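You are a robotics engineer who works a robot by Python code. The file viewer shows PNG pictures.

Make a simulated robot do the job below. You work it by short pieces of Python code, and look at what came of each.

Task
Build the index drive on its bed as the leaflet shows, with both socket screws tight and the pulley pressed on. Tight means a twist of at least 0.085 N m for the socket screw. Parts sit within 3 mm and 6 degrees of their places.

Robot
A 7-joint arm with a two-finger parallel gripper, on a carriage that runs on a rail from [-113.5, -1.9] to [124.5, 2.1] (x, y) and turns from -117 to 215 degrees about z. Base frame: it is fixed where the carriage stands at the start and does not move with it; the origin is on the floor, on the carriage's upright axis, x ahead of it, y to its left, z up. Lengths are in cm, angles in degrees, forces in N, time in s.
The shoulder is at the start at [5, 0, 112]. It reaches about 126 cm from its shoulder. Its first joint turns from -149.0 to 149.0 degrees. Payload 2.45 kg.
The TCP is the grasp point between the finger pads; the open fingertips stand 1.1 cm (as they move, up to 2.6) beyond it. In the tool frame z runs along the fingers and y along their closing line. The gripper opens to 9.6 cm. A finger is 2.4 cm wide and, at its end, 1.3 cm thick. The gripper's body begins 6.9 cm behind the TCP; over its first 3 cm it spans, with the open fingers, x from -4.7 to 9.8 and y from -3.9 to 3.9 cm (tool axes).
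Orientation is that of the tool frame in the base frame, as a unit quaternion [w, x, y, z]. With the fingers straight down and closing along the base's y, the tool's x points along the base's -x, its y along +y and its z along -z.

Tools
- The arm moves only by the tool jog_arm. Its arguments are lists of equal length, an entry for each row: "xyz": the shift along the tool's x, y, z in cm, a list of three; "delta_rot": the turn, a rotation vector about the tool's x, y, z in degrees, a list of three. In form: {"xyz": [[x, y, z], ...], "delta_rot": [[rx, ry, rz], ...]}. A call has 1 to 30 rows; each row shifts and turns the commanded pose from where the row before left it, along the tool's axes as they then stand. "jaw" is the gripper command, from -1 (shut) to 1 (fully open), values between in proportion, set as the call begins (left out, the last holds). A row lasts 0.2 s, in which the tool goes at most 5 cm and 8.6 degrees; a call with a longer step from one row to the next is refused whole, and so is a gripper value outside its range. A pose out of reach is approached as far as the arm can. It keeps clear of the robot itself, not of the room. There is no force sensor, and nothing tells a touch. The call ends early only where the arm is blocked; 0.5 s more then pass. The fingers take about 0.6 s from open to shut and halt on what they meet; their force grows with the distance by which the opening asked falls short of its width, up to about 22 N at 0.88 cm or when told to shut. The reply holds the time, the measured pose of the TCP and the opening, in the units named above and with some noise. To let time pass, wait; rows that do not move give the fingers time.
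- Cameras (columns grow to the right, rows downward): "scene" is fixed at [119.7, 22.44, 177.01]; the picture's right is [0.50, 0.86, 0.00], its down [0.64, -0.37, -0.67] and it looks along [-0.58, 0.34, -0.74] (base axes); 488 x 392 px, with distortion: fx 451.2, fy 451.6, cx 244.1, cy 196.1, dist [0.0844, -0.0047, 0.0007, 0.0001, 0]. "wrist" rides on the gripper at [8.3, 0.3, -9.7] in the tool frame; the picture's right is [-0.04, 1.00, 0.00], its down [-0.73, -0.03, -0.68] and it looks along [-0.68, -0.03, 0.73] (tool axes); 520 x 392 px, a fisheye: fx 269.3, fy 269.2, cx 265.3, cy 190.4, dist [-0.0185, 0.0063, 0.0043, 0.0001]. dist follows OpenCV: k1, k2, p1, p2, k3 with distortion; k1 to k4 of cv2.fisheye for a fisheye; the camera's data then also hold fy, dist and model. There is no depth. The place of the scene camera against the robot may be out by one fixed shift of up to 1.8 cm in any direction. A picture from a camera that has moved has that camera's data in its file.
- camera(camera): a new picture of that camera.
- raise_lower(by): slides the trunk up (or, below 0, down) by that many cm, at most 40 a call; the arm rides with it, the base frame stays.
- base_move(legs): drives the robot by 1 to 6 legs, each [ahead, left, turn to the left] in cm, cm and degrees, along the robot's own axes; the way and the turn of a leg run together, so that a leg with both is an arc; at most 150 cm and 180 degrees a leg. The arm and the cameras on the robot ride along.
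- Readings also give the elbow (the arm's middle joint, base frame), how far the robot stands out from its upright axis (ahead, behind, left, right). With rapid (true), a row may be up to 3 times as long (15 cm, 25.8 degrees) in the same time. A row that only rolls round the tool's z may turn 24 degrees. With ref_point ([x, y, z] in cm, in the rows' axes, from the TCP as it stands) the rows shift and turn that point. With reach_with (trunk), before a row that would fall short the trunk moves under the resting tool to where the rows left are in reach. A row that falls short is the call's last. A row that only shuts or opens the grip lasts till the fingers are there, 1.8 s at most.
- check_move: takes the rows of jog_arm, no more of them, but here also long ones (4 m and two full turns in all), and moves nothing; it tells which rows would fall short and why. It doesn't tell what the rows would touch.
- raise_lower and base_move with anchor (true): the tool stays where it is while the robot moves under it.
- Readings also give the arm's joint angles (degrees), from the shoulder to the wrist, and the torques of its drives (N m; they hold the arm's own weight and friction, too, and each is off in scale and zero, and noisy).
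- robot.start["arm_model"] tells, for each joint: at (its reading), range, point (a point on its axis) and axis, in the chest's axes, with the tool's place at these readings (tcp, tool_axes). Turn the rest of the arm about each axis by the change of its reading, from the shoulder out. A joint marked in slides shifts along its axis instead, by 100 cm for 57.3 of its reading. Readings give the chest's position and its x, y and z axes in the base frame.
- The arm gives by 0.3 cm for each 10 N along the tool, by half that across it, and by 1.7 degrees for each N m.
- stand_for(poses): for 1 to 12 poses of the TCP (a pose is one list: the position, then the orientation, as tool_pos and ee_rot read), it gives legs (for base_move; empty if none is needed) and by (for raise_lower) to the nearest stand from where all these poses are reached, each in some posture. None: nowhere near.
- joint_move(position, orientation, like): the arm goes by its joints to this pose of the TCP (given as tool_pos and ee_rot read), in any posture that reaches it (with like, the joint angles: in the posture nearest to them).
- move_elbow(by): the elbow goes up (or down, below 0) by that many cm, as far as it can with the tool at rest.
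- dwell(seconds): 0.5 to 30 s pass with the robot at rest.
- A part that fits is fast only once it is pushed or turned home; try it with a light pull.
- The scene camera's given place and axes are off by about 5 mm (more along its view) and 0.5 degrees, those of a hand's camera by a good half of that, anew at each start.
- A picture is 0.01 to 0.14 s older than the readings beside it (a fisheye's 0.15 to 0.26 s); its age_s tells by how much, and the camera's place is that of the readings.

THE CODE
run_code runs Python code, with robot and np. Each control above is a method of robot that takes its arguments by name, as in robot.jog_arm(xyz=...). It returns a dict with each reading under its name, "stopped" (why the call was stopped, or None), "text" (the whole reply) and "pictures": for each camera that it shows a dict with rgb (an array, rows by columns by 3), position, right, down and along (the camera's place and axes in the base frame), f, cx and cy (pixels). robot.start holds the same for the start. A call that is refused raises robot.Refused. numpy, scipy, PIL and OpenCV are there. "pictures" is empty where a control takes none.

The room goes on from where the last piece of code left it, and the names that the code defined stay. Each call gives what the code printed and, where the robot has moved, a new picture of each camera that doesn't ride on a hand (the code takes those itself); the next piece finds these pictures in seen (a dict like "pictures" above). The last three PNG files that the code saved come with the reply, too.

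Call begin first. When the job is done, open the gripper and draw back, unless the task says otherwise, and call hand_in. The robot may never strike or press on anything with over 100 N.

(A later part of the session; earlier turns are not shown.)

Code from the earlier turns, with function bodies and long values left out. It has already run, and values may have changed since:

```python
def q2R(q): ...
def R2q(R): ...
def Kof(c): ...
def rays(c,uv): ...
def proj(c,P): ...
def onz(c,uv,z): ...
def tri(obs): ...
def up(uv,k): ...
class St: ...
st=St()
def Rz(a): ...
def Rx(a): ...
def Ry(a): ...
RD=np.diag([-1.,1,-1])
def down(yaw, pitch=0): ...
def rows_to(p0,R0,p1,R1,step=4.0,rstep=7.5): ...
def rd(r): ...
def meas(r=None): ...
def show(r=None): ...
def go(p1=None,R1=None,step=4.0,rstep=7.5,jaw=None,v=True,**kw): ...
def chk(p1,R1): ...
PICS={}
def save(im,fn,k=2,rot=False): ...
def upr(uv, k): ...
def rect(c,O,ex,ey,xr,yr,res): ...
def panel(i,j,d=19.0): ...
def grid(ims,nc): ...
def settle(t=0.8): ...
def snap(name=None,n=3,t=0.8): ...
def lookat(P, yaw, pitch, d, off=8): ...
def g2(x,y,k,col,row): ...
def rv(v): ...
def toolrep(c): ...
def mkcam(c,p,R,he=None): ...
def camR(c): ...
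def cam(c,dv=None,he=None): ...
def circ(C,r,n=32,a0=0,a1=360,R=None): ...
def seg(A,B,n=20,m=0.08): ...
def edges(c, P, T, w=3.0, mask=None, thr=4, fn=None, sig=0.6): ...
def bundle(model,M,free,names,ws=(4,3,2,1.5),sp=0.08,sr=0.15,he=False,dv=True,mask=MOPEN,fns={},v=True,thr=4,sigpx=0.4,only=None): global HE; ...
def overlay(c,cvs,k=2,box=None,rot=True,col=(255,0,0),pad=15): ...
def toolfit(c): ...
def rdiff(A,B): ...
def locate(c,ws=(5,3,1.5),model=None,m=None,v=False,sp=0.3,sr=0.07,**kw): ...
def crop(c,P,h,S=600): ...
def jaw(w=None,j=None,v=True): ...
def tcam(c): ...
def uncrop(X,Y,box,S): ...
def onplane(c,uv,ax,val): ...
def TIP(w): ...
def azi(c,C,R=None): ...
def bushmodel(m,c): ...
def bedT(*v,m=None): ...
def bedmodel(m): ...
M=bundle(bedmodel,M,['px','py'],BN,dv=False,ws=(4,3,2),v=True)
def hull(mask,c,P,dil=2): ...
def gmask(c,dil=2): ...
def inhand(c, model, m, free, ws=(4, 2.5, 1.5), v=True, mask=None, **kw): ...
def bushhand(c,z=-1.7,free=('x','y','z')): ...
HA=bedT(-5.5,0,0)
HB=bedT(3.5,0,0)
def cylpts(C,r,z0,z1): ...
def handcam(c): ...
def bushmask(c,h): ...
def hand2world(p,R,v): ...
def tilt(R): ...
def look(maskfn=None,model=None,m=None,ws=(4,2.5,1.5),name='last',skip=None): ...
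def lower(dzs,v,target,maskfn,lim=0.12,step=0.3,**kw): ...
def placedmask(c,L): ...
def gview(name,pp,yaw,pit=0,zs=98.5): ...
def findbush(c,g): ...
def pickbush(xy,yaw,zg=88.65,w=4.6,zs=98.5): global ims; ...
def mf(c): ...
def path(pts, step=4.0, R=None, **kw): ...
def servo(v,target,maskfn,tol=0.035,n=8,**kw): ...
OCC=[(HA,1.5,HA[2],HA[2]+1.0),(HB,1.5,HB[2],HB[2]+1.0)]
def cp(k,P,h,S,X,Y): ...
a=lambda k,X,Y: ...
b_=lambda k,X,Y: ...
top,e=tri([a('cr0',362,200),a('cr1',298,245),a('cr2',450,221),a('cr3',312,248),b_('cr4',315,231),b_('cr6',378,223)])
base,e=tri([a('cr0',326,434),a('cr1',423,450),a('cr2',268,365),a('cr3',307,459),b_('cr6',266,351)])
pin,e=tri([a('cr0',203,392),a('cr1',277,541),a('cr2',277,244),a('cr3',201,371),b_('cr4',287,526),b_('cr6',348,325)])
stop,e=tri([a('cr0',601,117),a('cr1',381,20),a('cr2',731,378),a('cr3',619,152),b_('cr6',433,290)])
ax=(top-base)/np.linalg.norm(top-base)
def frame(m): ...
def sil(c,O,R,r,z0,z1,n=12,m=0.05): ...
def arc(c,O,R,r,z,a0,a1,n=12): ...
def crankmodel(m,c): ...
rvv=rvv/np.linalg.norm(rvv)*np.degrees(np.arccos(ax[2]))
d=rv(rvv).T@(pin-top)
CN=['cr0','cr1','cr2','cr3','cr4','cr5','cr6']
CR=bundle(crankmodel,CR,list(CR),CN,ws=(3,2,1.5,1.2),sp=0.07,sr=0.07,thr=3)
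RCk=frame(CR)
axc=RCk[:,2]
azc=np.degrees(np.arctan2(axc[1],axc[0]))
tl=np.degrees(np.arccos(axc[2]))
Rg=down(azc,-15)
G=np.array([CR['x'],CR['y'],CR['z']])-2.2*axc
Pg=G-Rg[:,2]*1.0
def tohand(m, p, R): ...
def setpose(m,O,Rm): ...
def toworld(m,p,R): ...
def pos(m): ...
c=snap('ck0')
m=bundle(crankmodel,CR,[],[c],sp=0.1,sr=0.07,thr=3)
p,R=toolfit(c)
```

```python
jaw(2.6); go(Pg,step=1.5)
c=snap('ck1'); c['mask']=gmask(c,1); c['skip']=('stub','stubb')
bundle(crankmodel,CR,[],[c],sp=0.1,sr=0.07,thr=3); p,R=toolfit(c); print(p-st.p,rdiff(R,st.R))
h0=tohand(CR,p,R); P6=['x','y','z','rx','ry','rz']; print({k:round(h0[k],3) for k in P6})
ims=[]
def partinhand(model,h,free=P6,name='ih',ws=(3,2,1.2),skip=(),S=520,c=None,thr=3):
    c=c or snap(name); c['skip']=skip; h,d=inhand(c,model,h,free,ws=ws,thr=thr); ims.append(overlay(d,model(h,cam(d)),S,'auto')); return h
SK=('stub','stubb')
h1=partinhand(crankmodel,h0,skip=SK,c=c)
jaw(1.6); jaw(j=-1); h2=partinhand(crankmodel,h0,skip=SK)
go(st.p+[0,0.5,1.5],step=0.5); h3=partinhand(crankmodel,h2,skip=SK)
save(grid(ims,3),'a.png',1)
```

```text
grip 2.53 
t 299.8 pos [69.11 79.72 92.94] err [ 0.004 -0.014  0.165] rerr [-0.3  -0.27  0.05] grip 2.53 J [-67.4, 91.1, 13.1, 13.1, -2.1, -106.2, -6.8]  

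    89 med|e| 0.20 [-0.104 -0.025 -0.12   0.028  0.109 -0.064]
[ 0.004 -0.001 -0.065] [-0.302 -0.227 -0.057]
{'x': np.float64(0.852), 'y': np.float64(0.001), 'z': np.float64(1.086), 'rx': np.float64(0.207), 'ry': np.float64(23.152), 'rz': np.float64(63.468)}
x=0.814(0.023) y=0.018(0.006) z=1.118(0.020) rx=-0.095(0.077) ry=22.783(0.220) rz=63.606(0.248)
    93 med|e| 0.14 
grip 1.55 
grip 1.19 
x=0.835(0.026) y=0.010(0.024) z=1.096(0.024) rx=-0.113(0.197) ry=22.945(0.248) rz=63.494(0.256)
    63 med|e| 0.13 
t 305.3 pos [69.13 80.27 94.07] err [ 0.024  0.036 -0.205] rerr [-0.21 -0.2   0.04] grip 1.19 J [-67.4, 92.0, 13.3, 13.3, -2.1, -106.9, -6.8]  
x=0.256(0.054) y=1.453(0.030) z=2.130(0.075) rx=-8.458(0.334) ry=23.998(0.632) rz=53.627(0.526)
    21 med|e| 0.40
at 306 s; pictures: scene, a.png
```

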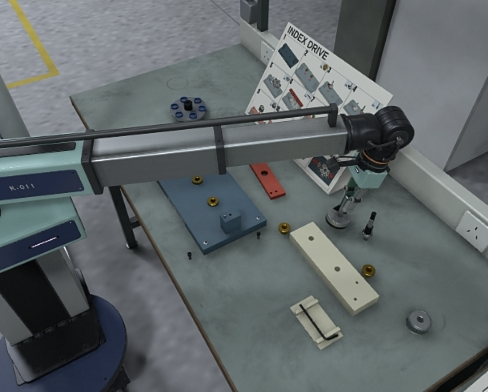

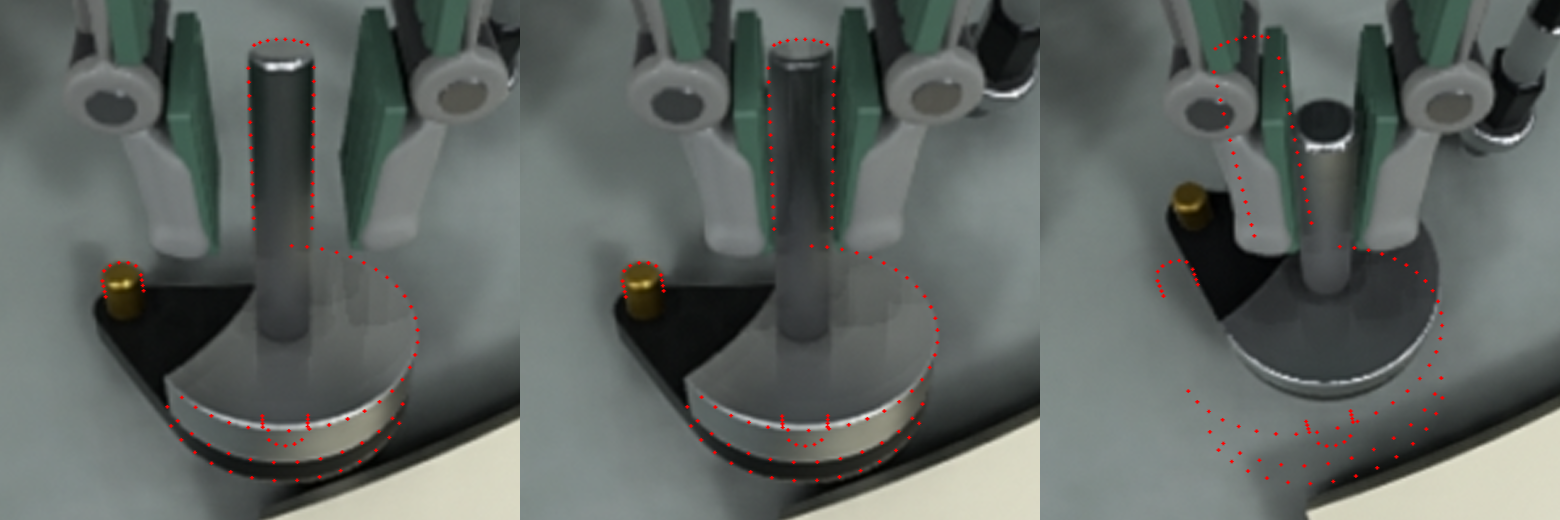

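```python
c=snap('ih'); print(st.last['joint torques'])
hc=handcam(c); box=(262,165,100)
im=overlay(hc,{},900,box); save(im,'a.png',1)
best=[]
for ry in (0,5,10):
    h=dict(h2); Rm=rv([0,ry,0])@Rz(60); O=np.array([0,0,-1.0])+Rm[:,2]*1.5; h=setpose(h,O,Rm); best.append(overlay(hc,crankmodel(h,hc),500,box))
save(grid(best,3),'b.png',1)
```

```text
[-0.68, 34.2, 0.96, -0.45, 0.12, -0.98, -0.25]
at 307 s; pictures: scene, a.png, b.png
```

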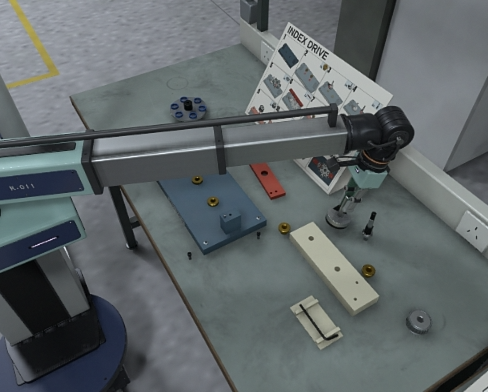

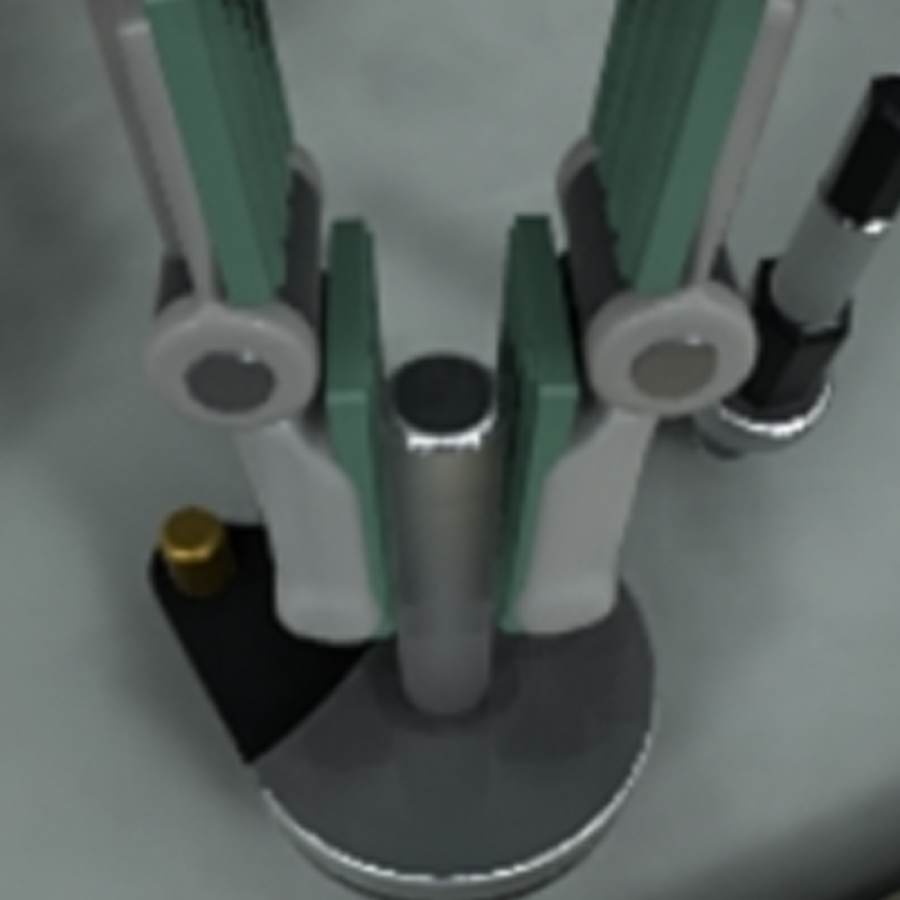

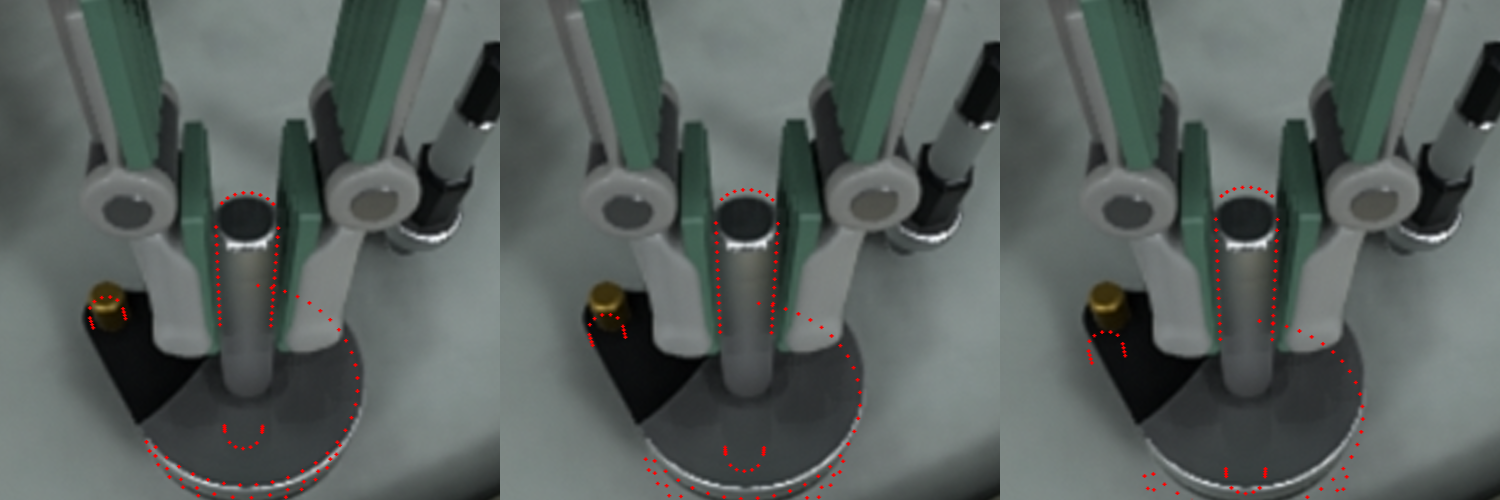

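```python
ims=[]
h=setpose(h2,np.array([-0.5,0,0.85]),rv([0,-3,0])@Rz(60))
h=partinhand(crankmodel,h,skip=('stub','stubb','d1'),c=c,ws=(5,3,2,1.2),S=800)
p,R=meas(); wm=toworld(h,p,R); print('world',pos(wm),frame(wm)[:,2],'bottom',pos(wm)-frame(wm)[:,2]*10.4)
save(ims[0],'a.png',1)
```

```text
x=-0.544(0.041) y=0.070(0.023) z=0.959(0.042) rx=-1.176(0.203) ry=-3.480(0.273) rz=63.993(0.297)
    37 med|e| 0.17 
world [68.982 80.027 95.128] [0.032 0.201 0.979] bottom [68.648 77.935 84.946]
at 307 s; pictures: a.png
```

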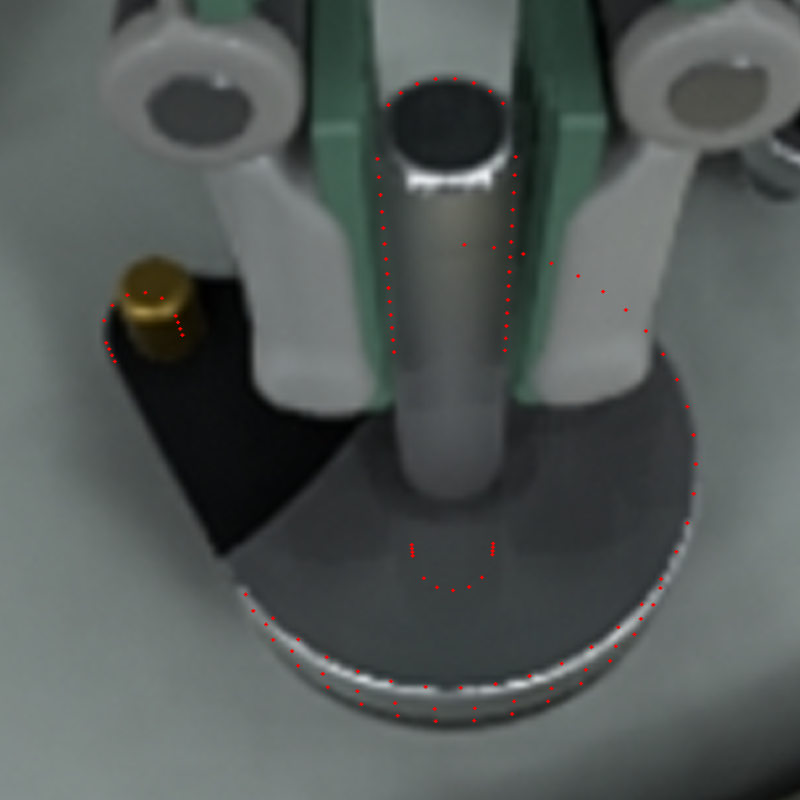

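```python
def aboutpt(v,Pw,R):  # TCP position that puts hand point v at Pw with orientation R
    return np.array(Pw)-R@RD@np.array(v,float)
gp=[-0.38,0,-1.9]; Gw=hand2world(st.p,st.R,gp)
R1=down(azc,-5)
go(aboutpt(gp,Gw+[-0.3,-1.2,1.5],R1),R1,step=0.4,rstep=2)
ims=[]; c=snap('ck2'); h['rz']=60; h=partinhand(crankmodel,h,skip=('stub','stubb','d1'),c=c,ws=(5,3,2,1.2),S=700)
p,R=meas(); wm=toworld(h,p,R); print('world',pos(wm),frame(wm)[:,2],'bottom',pos(wm)-frame(wm)[:,2]*10.4)
s=robot.camera(camera='scene')['pictures']['scene']; ims.append(crop(s,(69,79,91),45,700))
save(grid(ims,2),'a.png',1)
```

```text
t 308.8 pos [68.9  78.71 95.75] err [ 0.181 -0.022 -0.147] rerr [ 0.03 -0.38  0.07] grip 1.19 J [-67.0, 93.6, 11.8, 11.8, -0.8, -98.4, -7.0]  
x=-0.573(0.037) y=0.071(0.019) z=0.963(0.038) rx=-1.170(0.169) ry=-3.916(0.251) rz=63.904(0.300)
    39 med|e| 0.17 
world [68.69  78.252 96.748] [-0.021  0.023  1.   ] bottom [68.909 78.01  86.353]
at 310 s; pictures: scene, a.png
```

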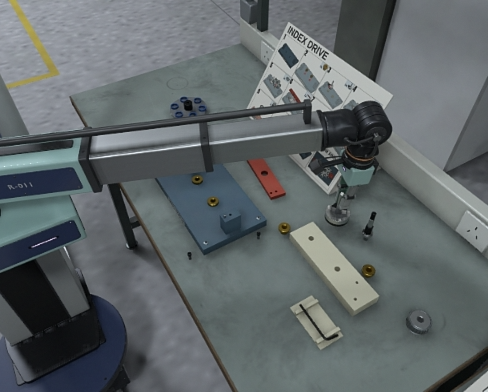

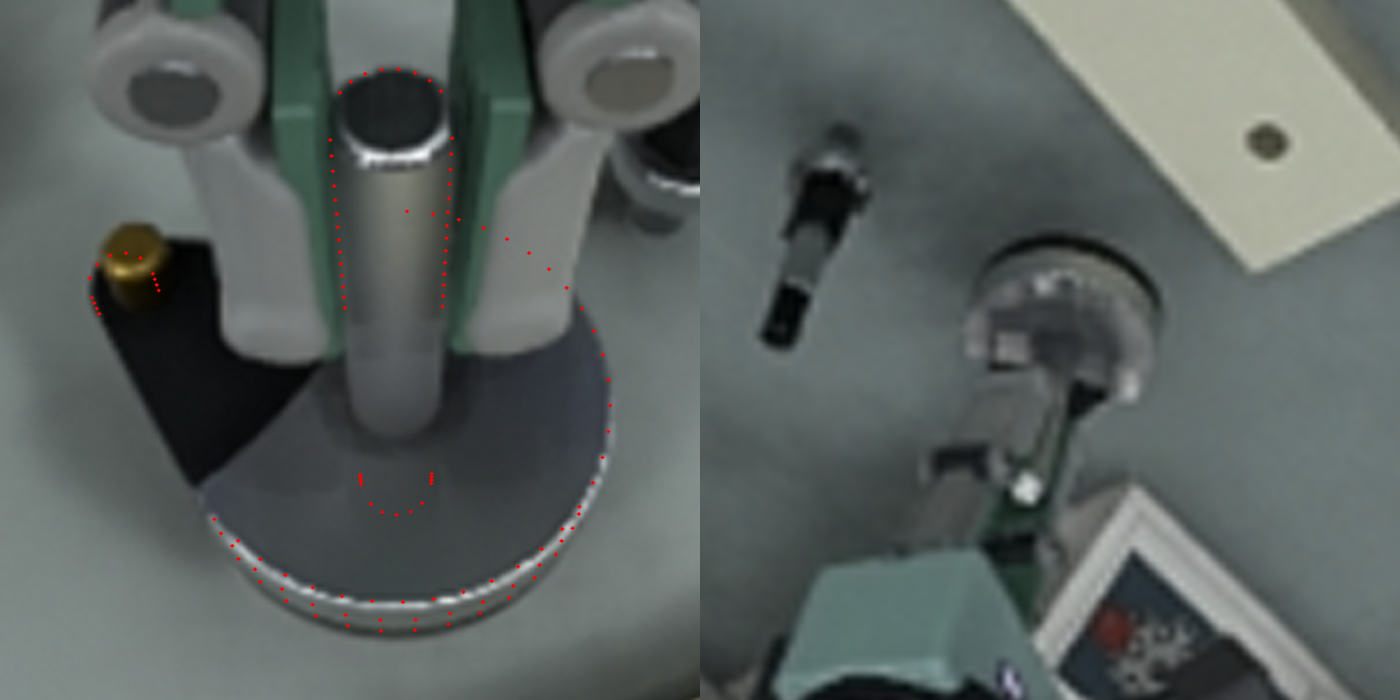

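```python
def crankmodel2(m,c):
    R=frame(m); O=pos(m); T=lambda *v:O+R@np.array(v,float); C=R.T@(c['position']-O); L=m['L']; zt=-L-m['t1']; zb=-L-m['t2']
    cv=dict(sh=sil(c,O,R,m['r'],-L+0.5,-0.2,20),top=arc(c,O,R,m['r']-0.04,-0.02,120,240,8))
    # rim: bottom edge on the near side, top edge on the far side
    a=np.radians(np.linspace(62,298,48)); n=np.c_[np.cos(a),np.sin(a)]; f=((C[:2]-n*m['R'])*n).sum(1)
    z=np.where(f>0,zb,-L); rr=np.where(f>0,m['R2'],m['R']); cv['rim']=(O+np.c_[n*rr[:,None],z]@R.T,np.c_[-n[:,1],n[:,0],0*a]@R.T)
    for s in(1,-1):
        tip=np.array([m['ax'],s*m['aw']]); d=np.linalg.norm(tip); an=np.arctan2(tip[1],tip[0])+s*np.arccos(m['R2']/d); nn=np.array([np.cos(an),np.sin(an)]); A=nn*m['R2']
        z=zb if (C[:2]-A)@nn>0 else zt; cv['arm%d'%s]=seg(T(*A,z),T(*tip,z),12,0.12)
    z=zb if C[0]>m['ax'] else zt; cv['tip']=seg(T(m['ax'],-m['aw'],z),T(m['ax'],m['aw'],z),4,0.25)
    b=np.radians(np.linspace(-12,12,14)); Q=np.c_[m['cx']+m['cr']-m['cr']*np.cos(b),m['cr']*np.sin(b)]; nn=np.c_[np.cos(b),-np.sin(b)]
    z=np.where(((C[:2]-Q)*nn).sum(1)>0,zt,-L); cv['cut']=(O+np.c_[Q,z]@R.T,np.c_[np.sin(b),np.cos(b),0*b]@R.T)
    P=T(m['pr'],0,0); cv['pint']=arc(c,P,R,m['rp']-0.02,-m['pz']-0.02,100,260,8)
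    cv['stub']=sil(c,O,R,m['r'],-m['H']+0.15,-m['H']+0.7,4); cv['stubb']=arc(c,O,R,m['r']-0.03,-m['H']+0.03,-50,50,5)
    return cv
CR.update(R2=3.0,ax=5.1,aw=0.6,cx=1.2,cr=7.8)
for k,sk in dict(cr0=('stub','cut','arm-1','tip'),cr1=('stub','stubb'),cr2=('stub','stubb','arm-1','tip'),cr3=('stub','stubb','tip'),cr4=('cut','arm-1'),cr5=('stubb','cut','arm-1','tip'),cr6=('stub','stubb','tip'),ck0=('stub','stubb','tip'),ck1=('stub','stubb','tip')).items(): PICS[k]['skip']=sk
CN2=CN+['ck0','ck1']
CR2=bundle(crankmodel2,CR,[k for k in CR if k!='cr'],CN2,ws=(3,2,1.5,1.2),sp=0.07,sr=0.07,thr=3)
save(grid([overlay(k,crankmodel2(CR2,cam(k)),480,'auto') for k in CN2],3),'a.png',1)
```

```text
x=69.433(0.025) y=80.833(0.030) z=93.499(0.037) rx=-37.552(0.090) ry=10.635(0.027) rz=136.589(0.141) r=0.584(0.002) L=6.556(0.018) R=2.995(0.008) t1=1.226(0.017) t2=1.974(0.011) pr=4.453(0.018) pz=6.592(0.023) rp=0.474(0.015) H=10.540(0.032) R2=2.938(0.010) ax=5.353(0.021) aw=0.527(0.016) cx=1.136(0.009)
   cr0 115 med|e| 0.10 [ 0.035 -0.02   0.061 -0.001 -0.034  0.01 ]
   cr1 132 med|e| 0.14 [-0.062  0.009  0.026 -0.006 -0.036  0.043]
   cr2 118 med|e| 0.14 [ 0.071  0.042  0.093  0.003 -0.023  0.009]
   cr3 121 med|e| 0.16 [ 0.079  0.001 -0.052  0.008 -0.019  0.017]
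   cr4 122 med|e| 0.13 [ 0.096 -0.101  0.03  -0.002 -0.008 -0.041]
   cr5 121 med|e| 0.17 [-0.135  0.065  0.036 -0.004  0.002  0.01 ]
   cr6 114 med|e| 0.12 [-0.017  0.104  0.022 -0.011  0.018 -0.032]
   ck0 117 med|e| 0.11 [ 0.008 -0.11  -0.073  0.003  0.017 -0.016]
   ck1 125 med|e| 0.15 [-0.074  0.009 -0.143  0.035  0.059 -0.043]
at 310 s; pictures: a.png
```

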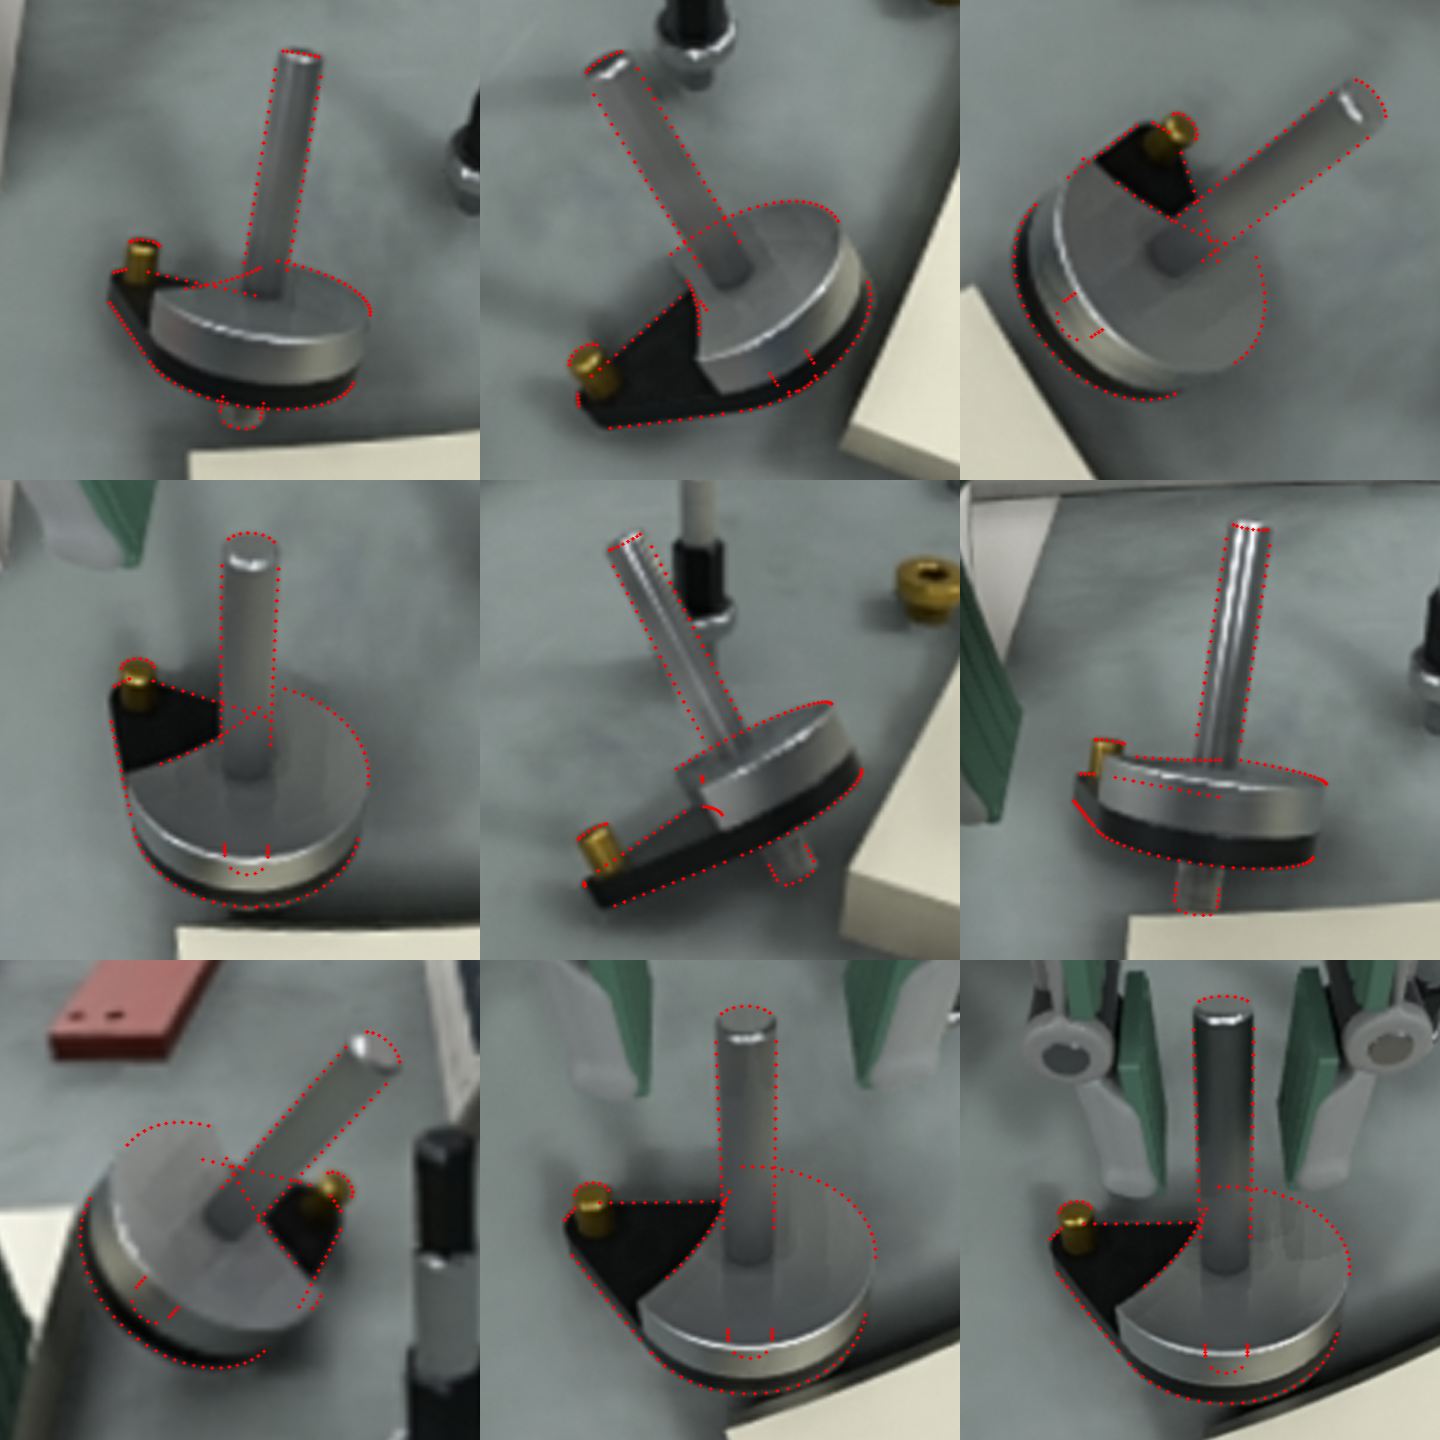

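```python
ims=[]; hk=dict(CR2); hk.update({k:h[k] for k in P6}); hk['rz']=57; SK=('stub','stubb','tip')
hk=partinhand(crankmodel2,hk,skip=SK,c=PICS['ck2'],ws=(5,3,2,1.2),S=700)
go(st.p+[0,-1,4],step=1,v=False); go([67,72,105],step=1.5,v=False)
go([44,57,105],down(110,-4),step=2,rstep=3)
hk=partinhand(crankmodel2,hk,skip=SK,ws=(4,3,2,1.2),S=700)
save(grid(ims,2),'a.png',1)
```

```text
x=-0.450(0.038) y=0.003(0.031) z=0.799(0.039) rx=-1.040(0.260) ry=-5.770(0.200) rz=61.727(0.299)
    58 med|e| 0.48 
t 316.1 pos [ 44.3   56.83 104.73] err [ 0.3  -0.17 -0.27] rerr [ 0.07 -0.1   0.14] grip 1.19 J [-81.8, 103.9, 4.1, 4.1, -2.2, -107.4, -28.8]  
x=-0.688(0.037) y=0.083(0.016) z=1.076(0.037) rx=-1.684(0.144) ry=-5.975(0.196) rz=60.985(0.287)
    63 med|e| 0.37
at 317 s; pictures: scene, a.png
```

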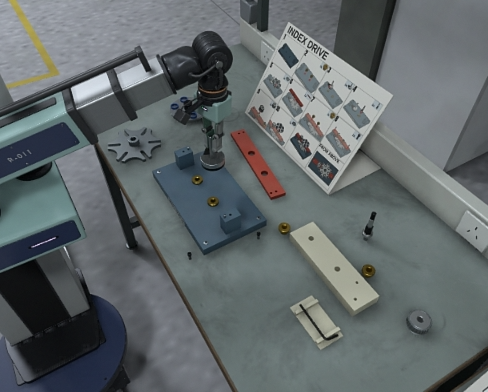

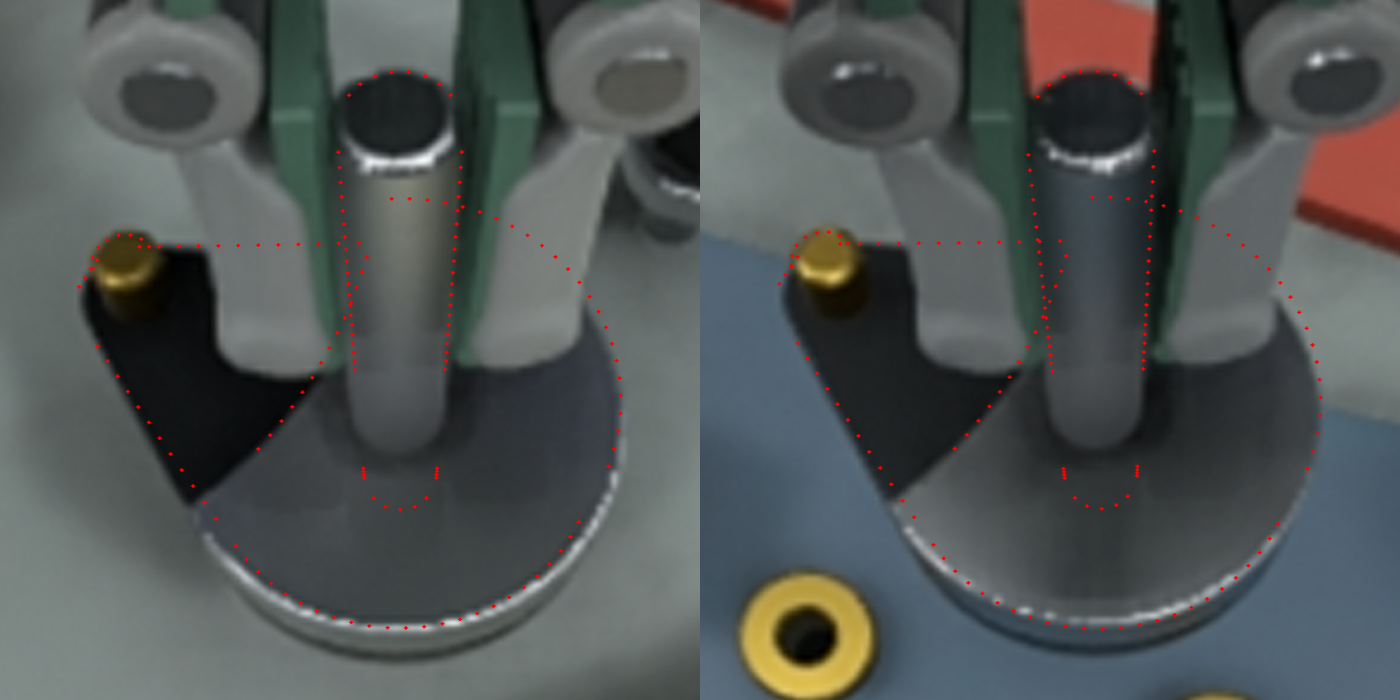

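```python
go([44,51,105],down(118,-3.5),step=2,rstep=3)
lum=lambda a:a.mean(-1); nlum=lambda a:-a.mean(-1)
def partinhand(model,h,free=P6,name='ih',ws=(3,2,1.2),skip=(),S=520,c=None,thr=3,fns={},mask=None,v=True):
    c=c or snap(name); c['skip']=skip; h,d=inhand(c,model,h,free,ws=ws,thr=thr,fns=fns,mask=mask,v=v); ims.append(overlay(d,model(h,cam(d)),S,'auto')); return h
blue=lambda a:a[...,2]; nblue=lambda a:-a[...,2]
KF={'rim':blue,'arm1':nblue,'arm-1':blue,'cut':nlum,'top':lum,'pint':lambda a:a[...,2]-0.7*a[...,0]}
hk.update(x=-0.5,y=0,z=0.9,rx=0,ry=-3.5,rz=60); ims=[]
hk=partinhand(crankmodel2,hk,skip=SK,ws=(4,3,2,1.2),S=700,fns=KF)
def stub(h): return pos(h)-frame(h)[:,2]*h['H']
print(stub(hk))
h_=partinhand(crankmodel2,dict(hk,y=0,rx=0),['x','z','ry','rz'],skip=SK,ws=(3,2,1.2),S=700,fns=KF,c=PICS['ih']); print(stub(h_))
save(grid(ims,2),'a.png',1)
```

```text
t 318.2 pos [ 44.25  50.93 104.88] err [ 0.25 -0.07 -0.12] rerr [-0.14 -0.16  0.09] grip 1.19 J [-80.9, 105.5, 2.4, 2.4, -2.4, -108.4, -37.8]  
x=-0.866(0.026) y=0.054(0.018) z=1.292(0.026) rx=-0.800(0.148) ry=-3.866(0.143) rz=55.892(0.183)
    79 med|e| 0.17 
[-0.155 -0.093 -9.223]
x=-0.841(0.035) z=1.259(0.036) ry=-3.829(0.189) rz=55.129(0.204)
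    76 med|e| 0.42 
[-0.137  0.    -9.257]
at 319 s; pictures: scene, a.png
```

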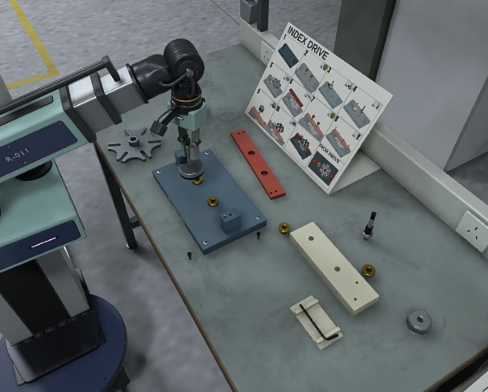

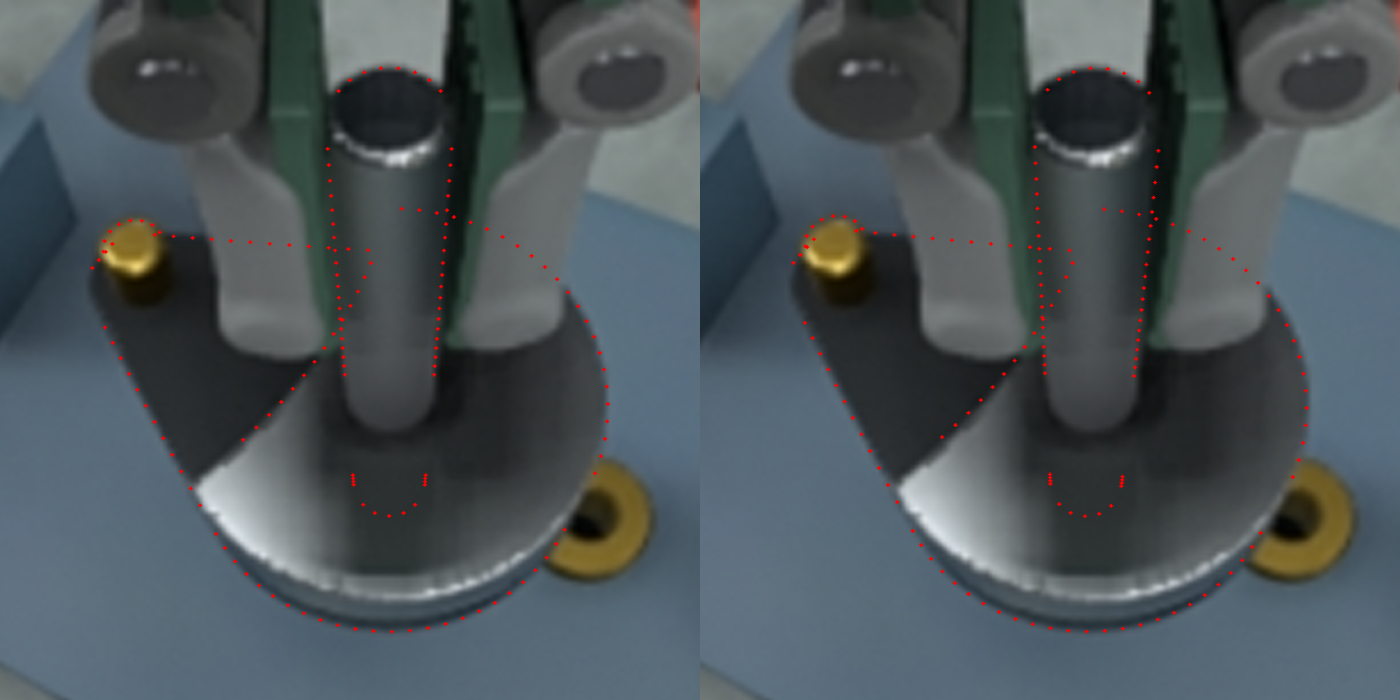

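```python
def toolfor(h,Rw): return Rw@frame(h).T@RD
def crankpts(h):
    R=frame(h);O=pos(h)
    A=np.vstack([cylpts((0,0),3.05,-6.5,-8.6),cylpts((4.6,0),1.0,-6.5,-8.6)]); B=cylpts((0,0),0.62,0,-10.6)
    return [O+A@R.T,O+B@R.T]
def heldmask(c,L):
    m=placedmask(c,OCC); hc=handcam(c)
    for P in L: hull(m,hc,P,2)
    return m
mf=lambda c:heldmask(c,crankpts(hk))
YB=M['yaw']; R1=toolfor(hk,Rz(YB+180)); v=stub(hk); TA=HA+[0,0,0.8]
go(aboutpt(v,TA+[0,0,7],R1),R1,step=1.5,rstep=2); go(aboutpt(v,TA+[0,0,1.5],R1),step=1.5)
c,p,R=look(mf); ims=[]; 
hk=partinhand(crankmodel2,hk,skip=SK,ws=(3,2,1.2),S=700,fns=KF); v=stub(hk); print(v)
wm=toworld(hk,p,R); print('stub-target',stub(wm)-TA,[round(wm[k],2) for k in P6])
save(overlay(c,bedmodel(M),2),'a.png',1); save(ims[0],'b.png',1)
```

```text
t 320.4 pos [ 38.69  54.35 104.16] err [ 0.044  0.069 -0.151] rerr [-0.15  0.05  0.11] grip 1.19 J [-87.0, 104.0, 3.1, 3.1, -1.8, -107.6, -38.7]  
t 321.7 pos [38.83 54.08 98.65] err [ 0.184 -0.201 -0.161] rerr [0.06 0.2  0.11] grip 1.19 J [-86.9, 98.6, 2.8, 2.8, -1.7, -102.1, -38.6]  
x=-0.864(0.029) y=0.064(0.018) z=1.288(0.028) rx=-0.912(0.150) ry=-3.836(0.158) rz=56.036(0.234)
    78 med|e| 0.23 
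[-0.159 -0.104 -9.227]
stub-target [ 0.111 -0.098  1.333] [np.float64(39.16), np.float64(53.53), np.float64(99.99), np.float64(0.01), np.float64(-0.1), np.float64(-178.77)]
at 323 s; pictures: scene, a.png, b.png
```

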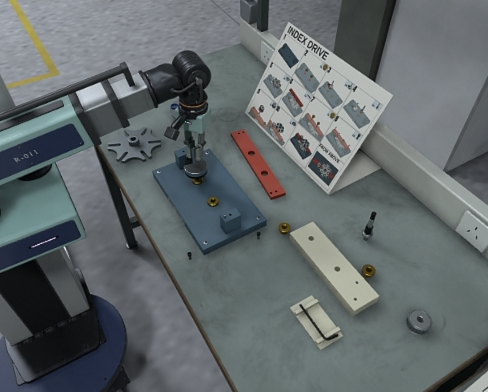

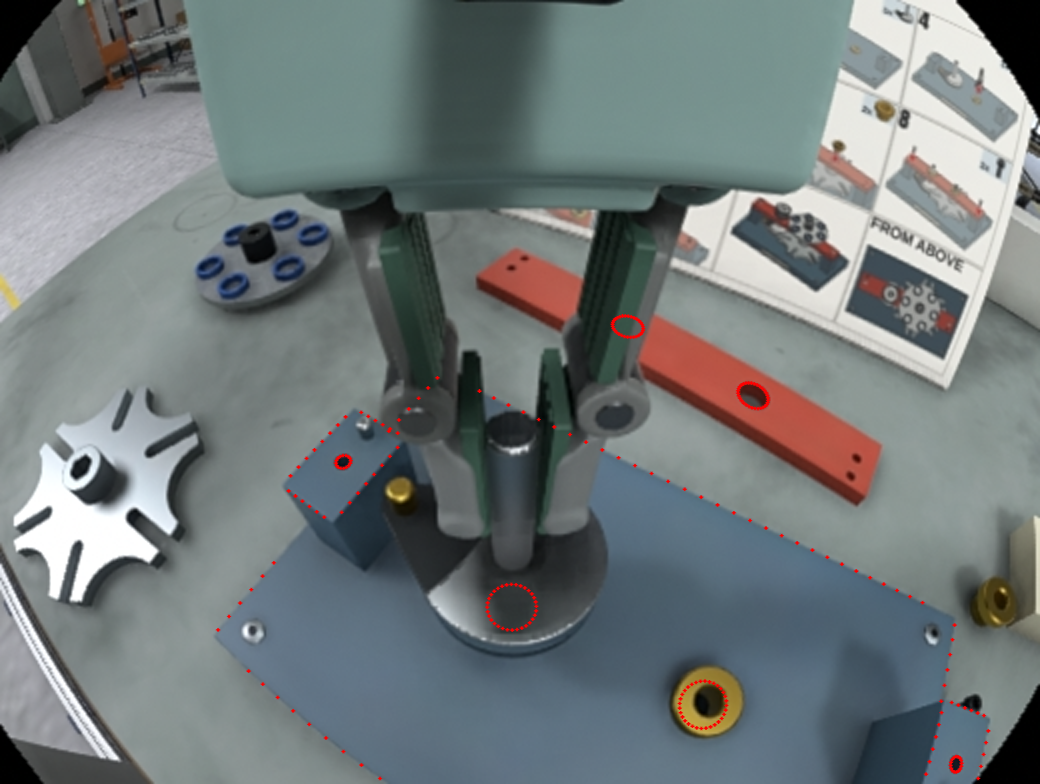

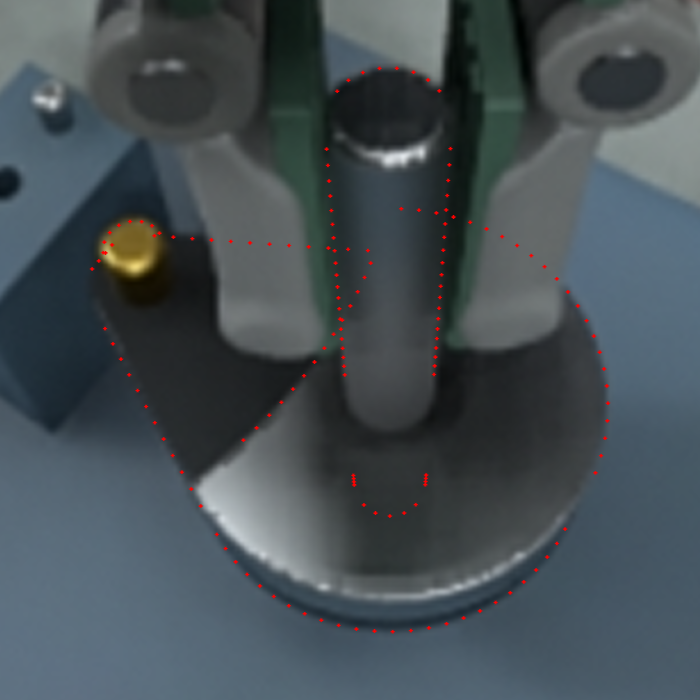

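```python
servo(v,TA+[0,0,0.25],mf)
c,p,R=lower([0.3,0.2,0.25],v,TA,mf)
ims=[]; h_=partinhand(crankmodel2,hk,skip=SK,ws=(3,2,1.2),S=700,fns=KF,c=dict(c)); print(stub(h_), stub(toworld(h_,p,R))-TA)
save(ims[0],'b.png',1)
```

```text
servo err [ 0.11  -0.102  1.088] tilt [-3.66 -1.57]
  servo err [ 0.028 -0.016  0.038] tilt [-3.68 -1.53]
  down 0.30 pt [ 0.021  0.004 -0.011] lag -0.001 tilt [-3.64 -1.55] tq 21.04 grip 1.19
  down 0.20 pt [ 0.029  0.007 -0.19 ] lag 0.019 tilt [-3.75 -1.53] tq 21.29 grip 1.19
  down 0.25 pt [-0.009 -0.05  -0.456] lag 0.004 tilt [-3.65 -1.54] tq 21.54 grip 1.19
x=-0.889(0.029) y=0.065(0.019) z=1.318(0.029) rx=-0.908(0.157) ry=-3.915(0.159) rz=55.728(0.238)
    80 med|e| 0.24 
[-0.17  -0.102 -9.197] [-0.004 -0.059 -0.425]
at 329 s; pictures: scene, b.png
```

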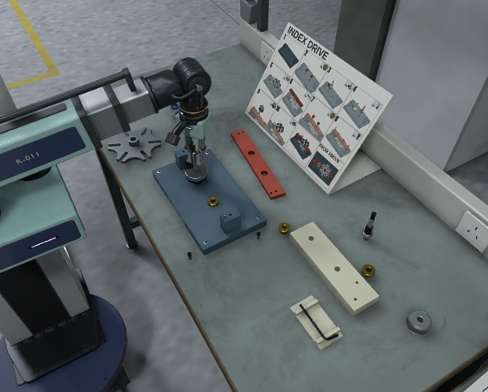

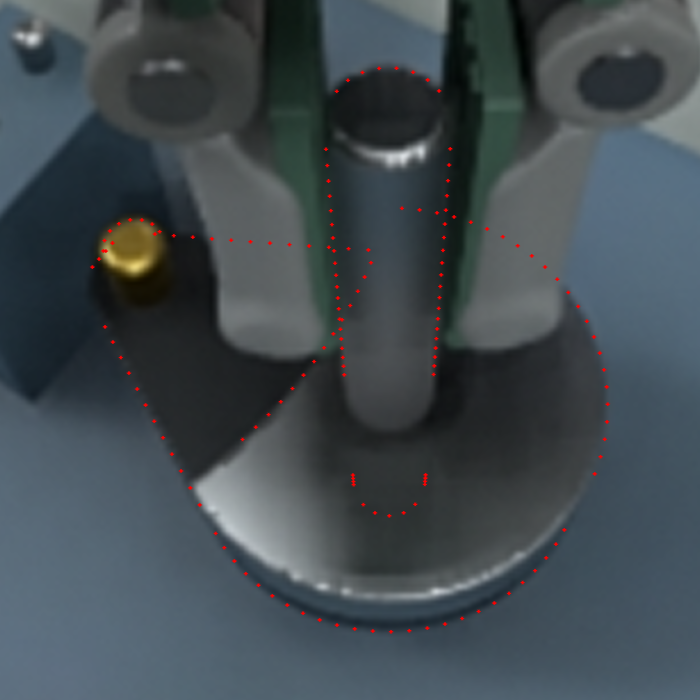

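```python
c,p,R=lower([0.4,0.4,0.3,0.25,0.2,0.15,0.15],v,TA,mf,lim=0.12)
ims=[]; h_=partinhand(crankmodel2,hk,skip=SK,ws=(3,2,1.2),S=700,fns=KF,c=dict(c)); print(stub(h_), stub(toworld(h_,p,R))-TA)
```

```text
down 0.40 pt [-0.017 -0.03  -0.861] lag -0.006 tilt [-3.66 -1.55] tq 21.23 grip 1.19
  down 0.40 pt [ 0.004 -0.003 -1.302] lag -0.047 tilt [-3.68 -1.48] tq 21.22 grip 1.19
  down 0.30 pt [ 0.008  0.009 -1.563] lag -0.009 tilt [-3.7  -1.55] tq 21.21 grip 1.19
  down 0.25 pt [ 0.009  0.015 -1.827] lag -0.023 tilt [-3.7  -1.51] tq 20.6 grip 1.19
  down 0.20 pt [ 0.009  0.017 -1.872] lag 0.133 tilt [-3.66 -1.5 ] tq 17.45 grip 1.19
  contact
x=-0.882(0.027) y=0.069(0.019) z=1.306(0.027) rx=-0.966(0.156) ry=-3.881(0.147) rz=55.900(0.201)
    80 med|e| 0.22 
[-0.169 -0.108 -9.209] [ 0.018  0.012 -1.853]
at 336 s; pictures: scene
```

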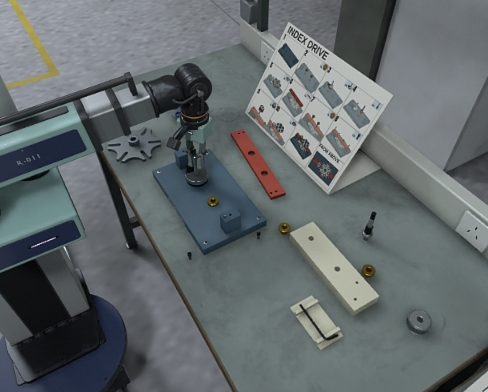

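```python
jaw(1.6); jaw(3.0); go(st.p+[0,0,5],step=1.5,v=False)
go([42,54,104],down(90),v=False); jaw(9.6)
def boxpts(*L): return np.array(L,float)
OCC=[(HA,3.05,HA[2],HA[2]+2.9),(bedT(-10,0,0),1.1,HA[2],HA[2]+2.9),(bedT(-8.3,0,0),2.0,HA[2],HA[2]+1.9),(HA,0.62,HA[2],HA[2]+9.5),(HB,1.5,HB[2],HB[2]+1.0)]
om=lambda c:placedmask(c,OCC)
c,p,R=look(om); c['mask']=gmask(c); c['skip']=('stub','stubb')
KW=dict(CR2); KW.update(x=HA[0],y=HA[1],z=HA[2]+0.8+8.65,rx=0,ry=0,rz=YB+180)
KW=bundle(crankmodel2,KW,P6,[c],dv=False,fns=KF,thr=3); print(pos(KW)-HA)
save(overlay(c,crankmodel2(KW,cam(c)),700,'auto'),'a.png',1)
save(grid([crop(k,(75.65,82,90.3),62,500) for k in ['cr0','cr1','cr2','cr3','cr5','cr6']],3),'b.png',1)
```

```text
grip 1.55 
grip 2.95 
grip 9.56 
x=39.138(0.013) y=53.491(0.028) z=97.024(0.045) rx=0.541(0.151) ry=0.376(0.120) rz=181.033(0.227)
    133 med|e| 0.19 
[ 0.073 -0.134  9.705]
at 343 s; pictures: scene, a.png, b.png
```

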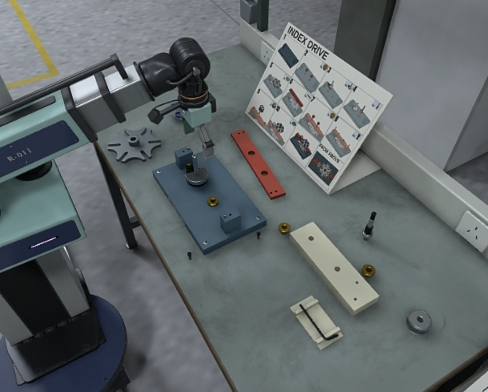

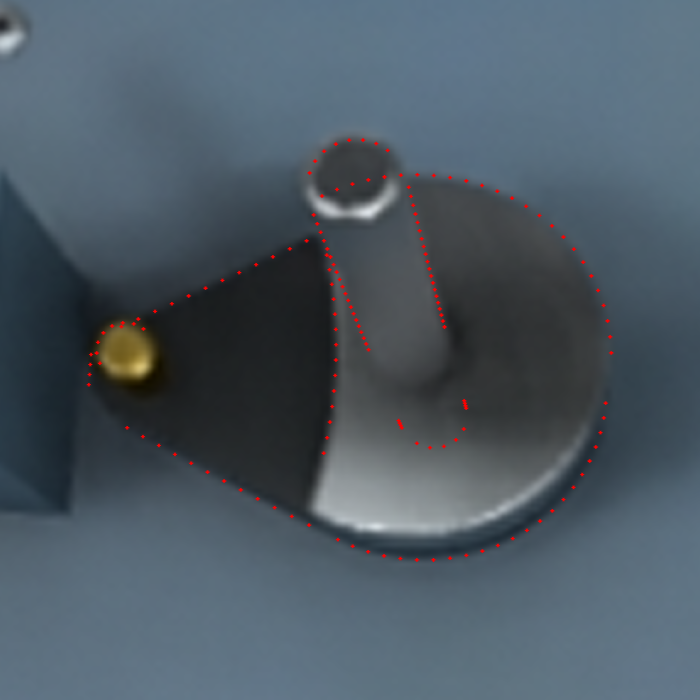

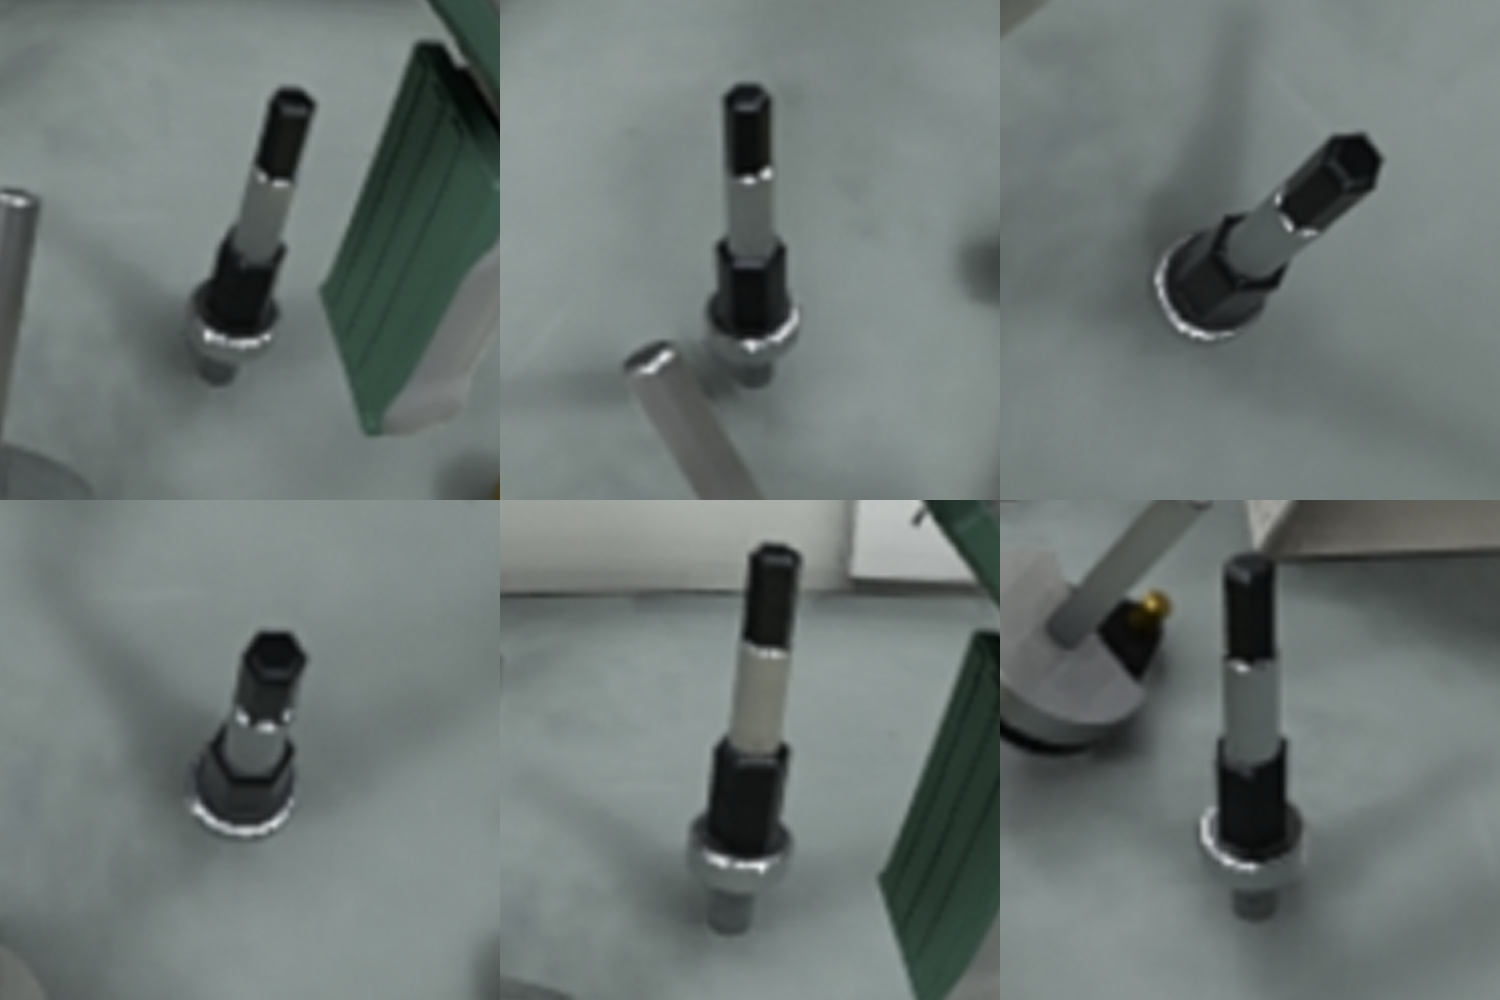

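```python
ims=[]
for nm,pp,yaw,pit,T,h in [('st0',(16,46,98),120,-15,(14,45,86.5),110),('st1',(18,46,97),180,-10,(14,45,86.5),110),('st2',(13,47,97),70,0,(14,45,86.5),110),('di0',(8,66,97),110,-15,(6,66,86.5),100),('di1',(8,66,96),180,-5,(6,66,86.5),100),('di2',(5,63,95),60,0,(6,66,86.5),100)]:
    c=gview(nm,pp,yaw,pit,zs=104 if nm=='st0' else 98); ims.append(crop(c,T,h,520)); print(nm,st.last['joint angles'])
save(grid(ims,3),'a.png',1)
```

```text
st0 [-108.0, 97.3, 2.4, 2.4, -2.2, -109.0, -7.1]
st1 [-109.2, 97.0, 1.0, 1.0, -9.6, -98.0, -66.7]
st2 [-110.1, 97.3, 1.4, 1.4, -0.4, -94.0, 45.2]
di0 [-106.9, 95.4, 8.5, 8.5, 0.2, -107.2, 2.1]
di1 [-108.6, 95.3, 7.1, 7.1, -5.2, -94.0, -66.5]
di2 [-110.4, 94.6, 6.5, 6.5, -0.6, -91.2, 55.3]
at 372 s; pictures: scene, a.png
```

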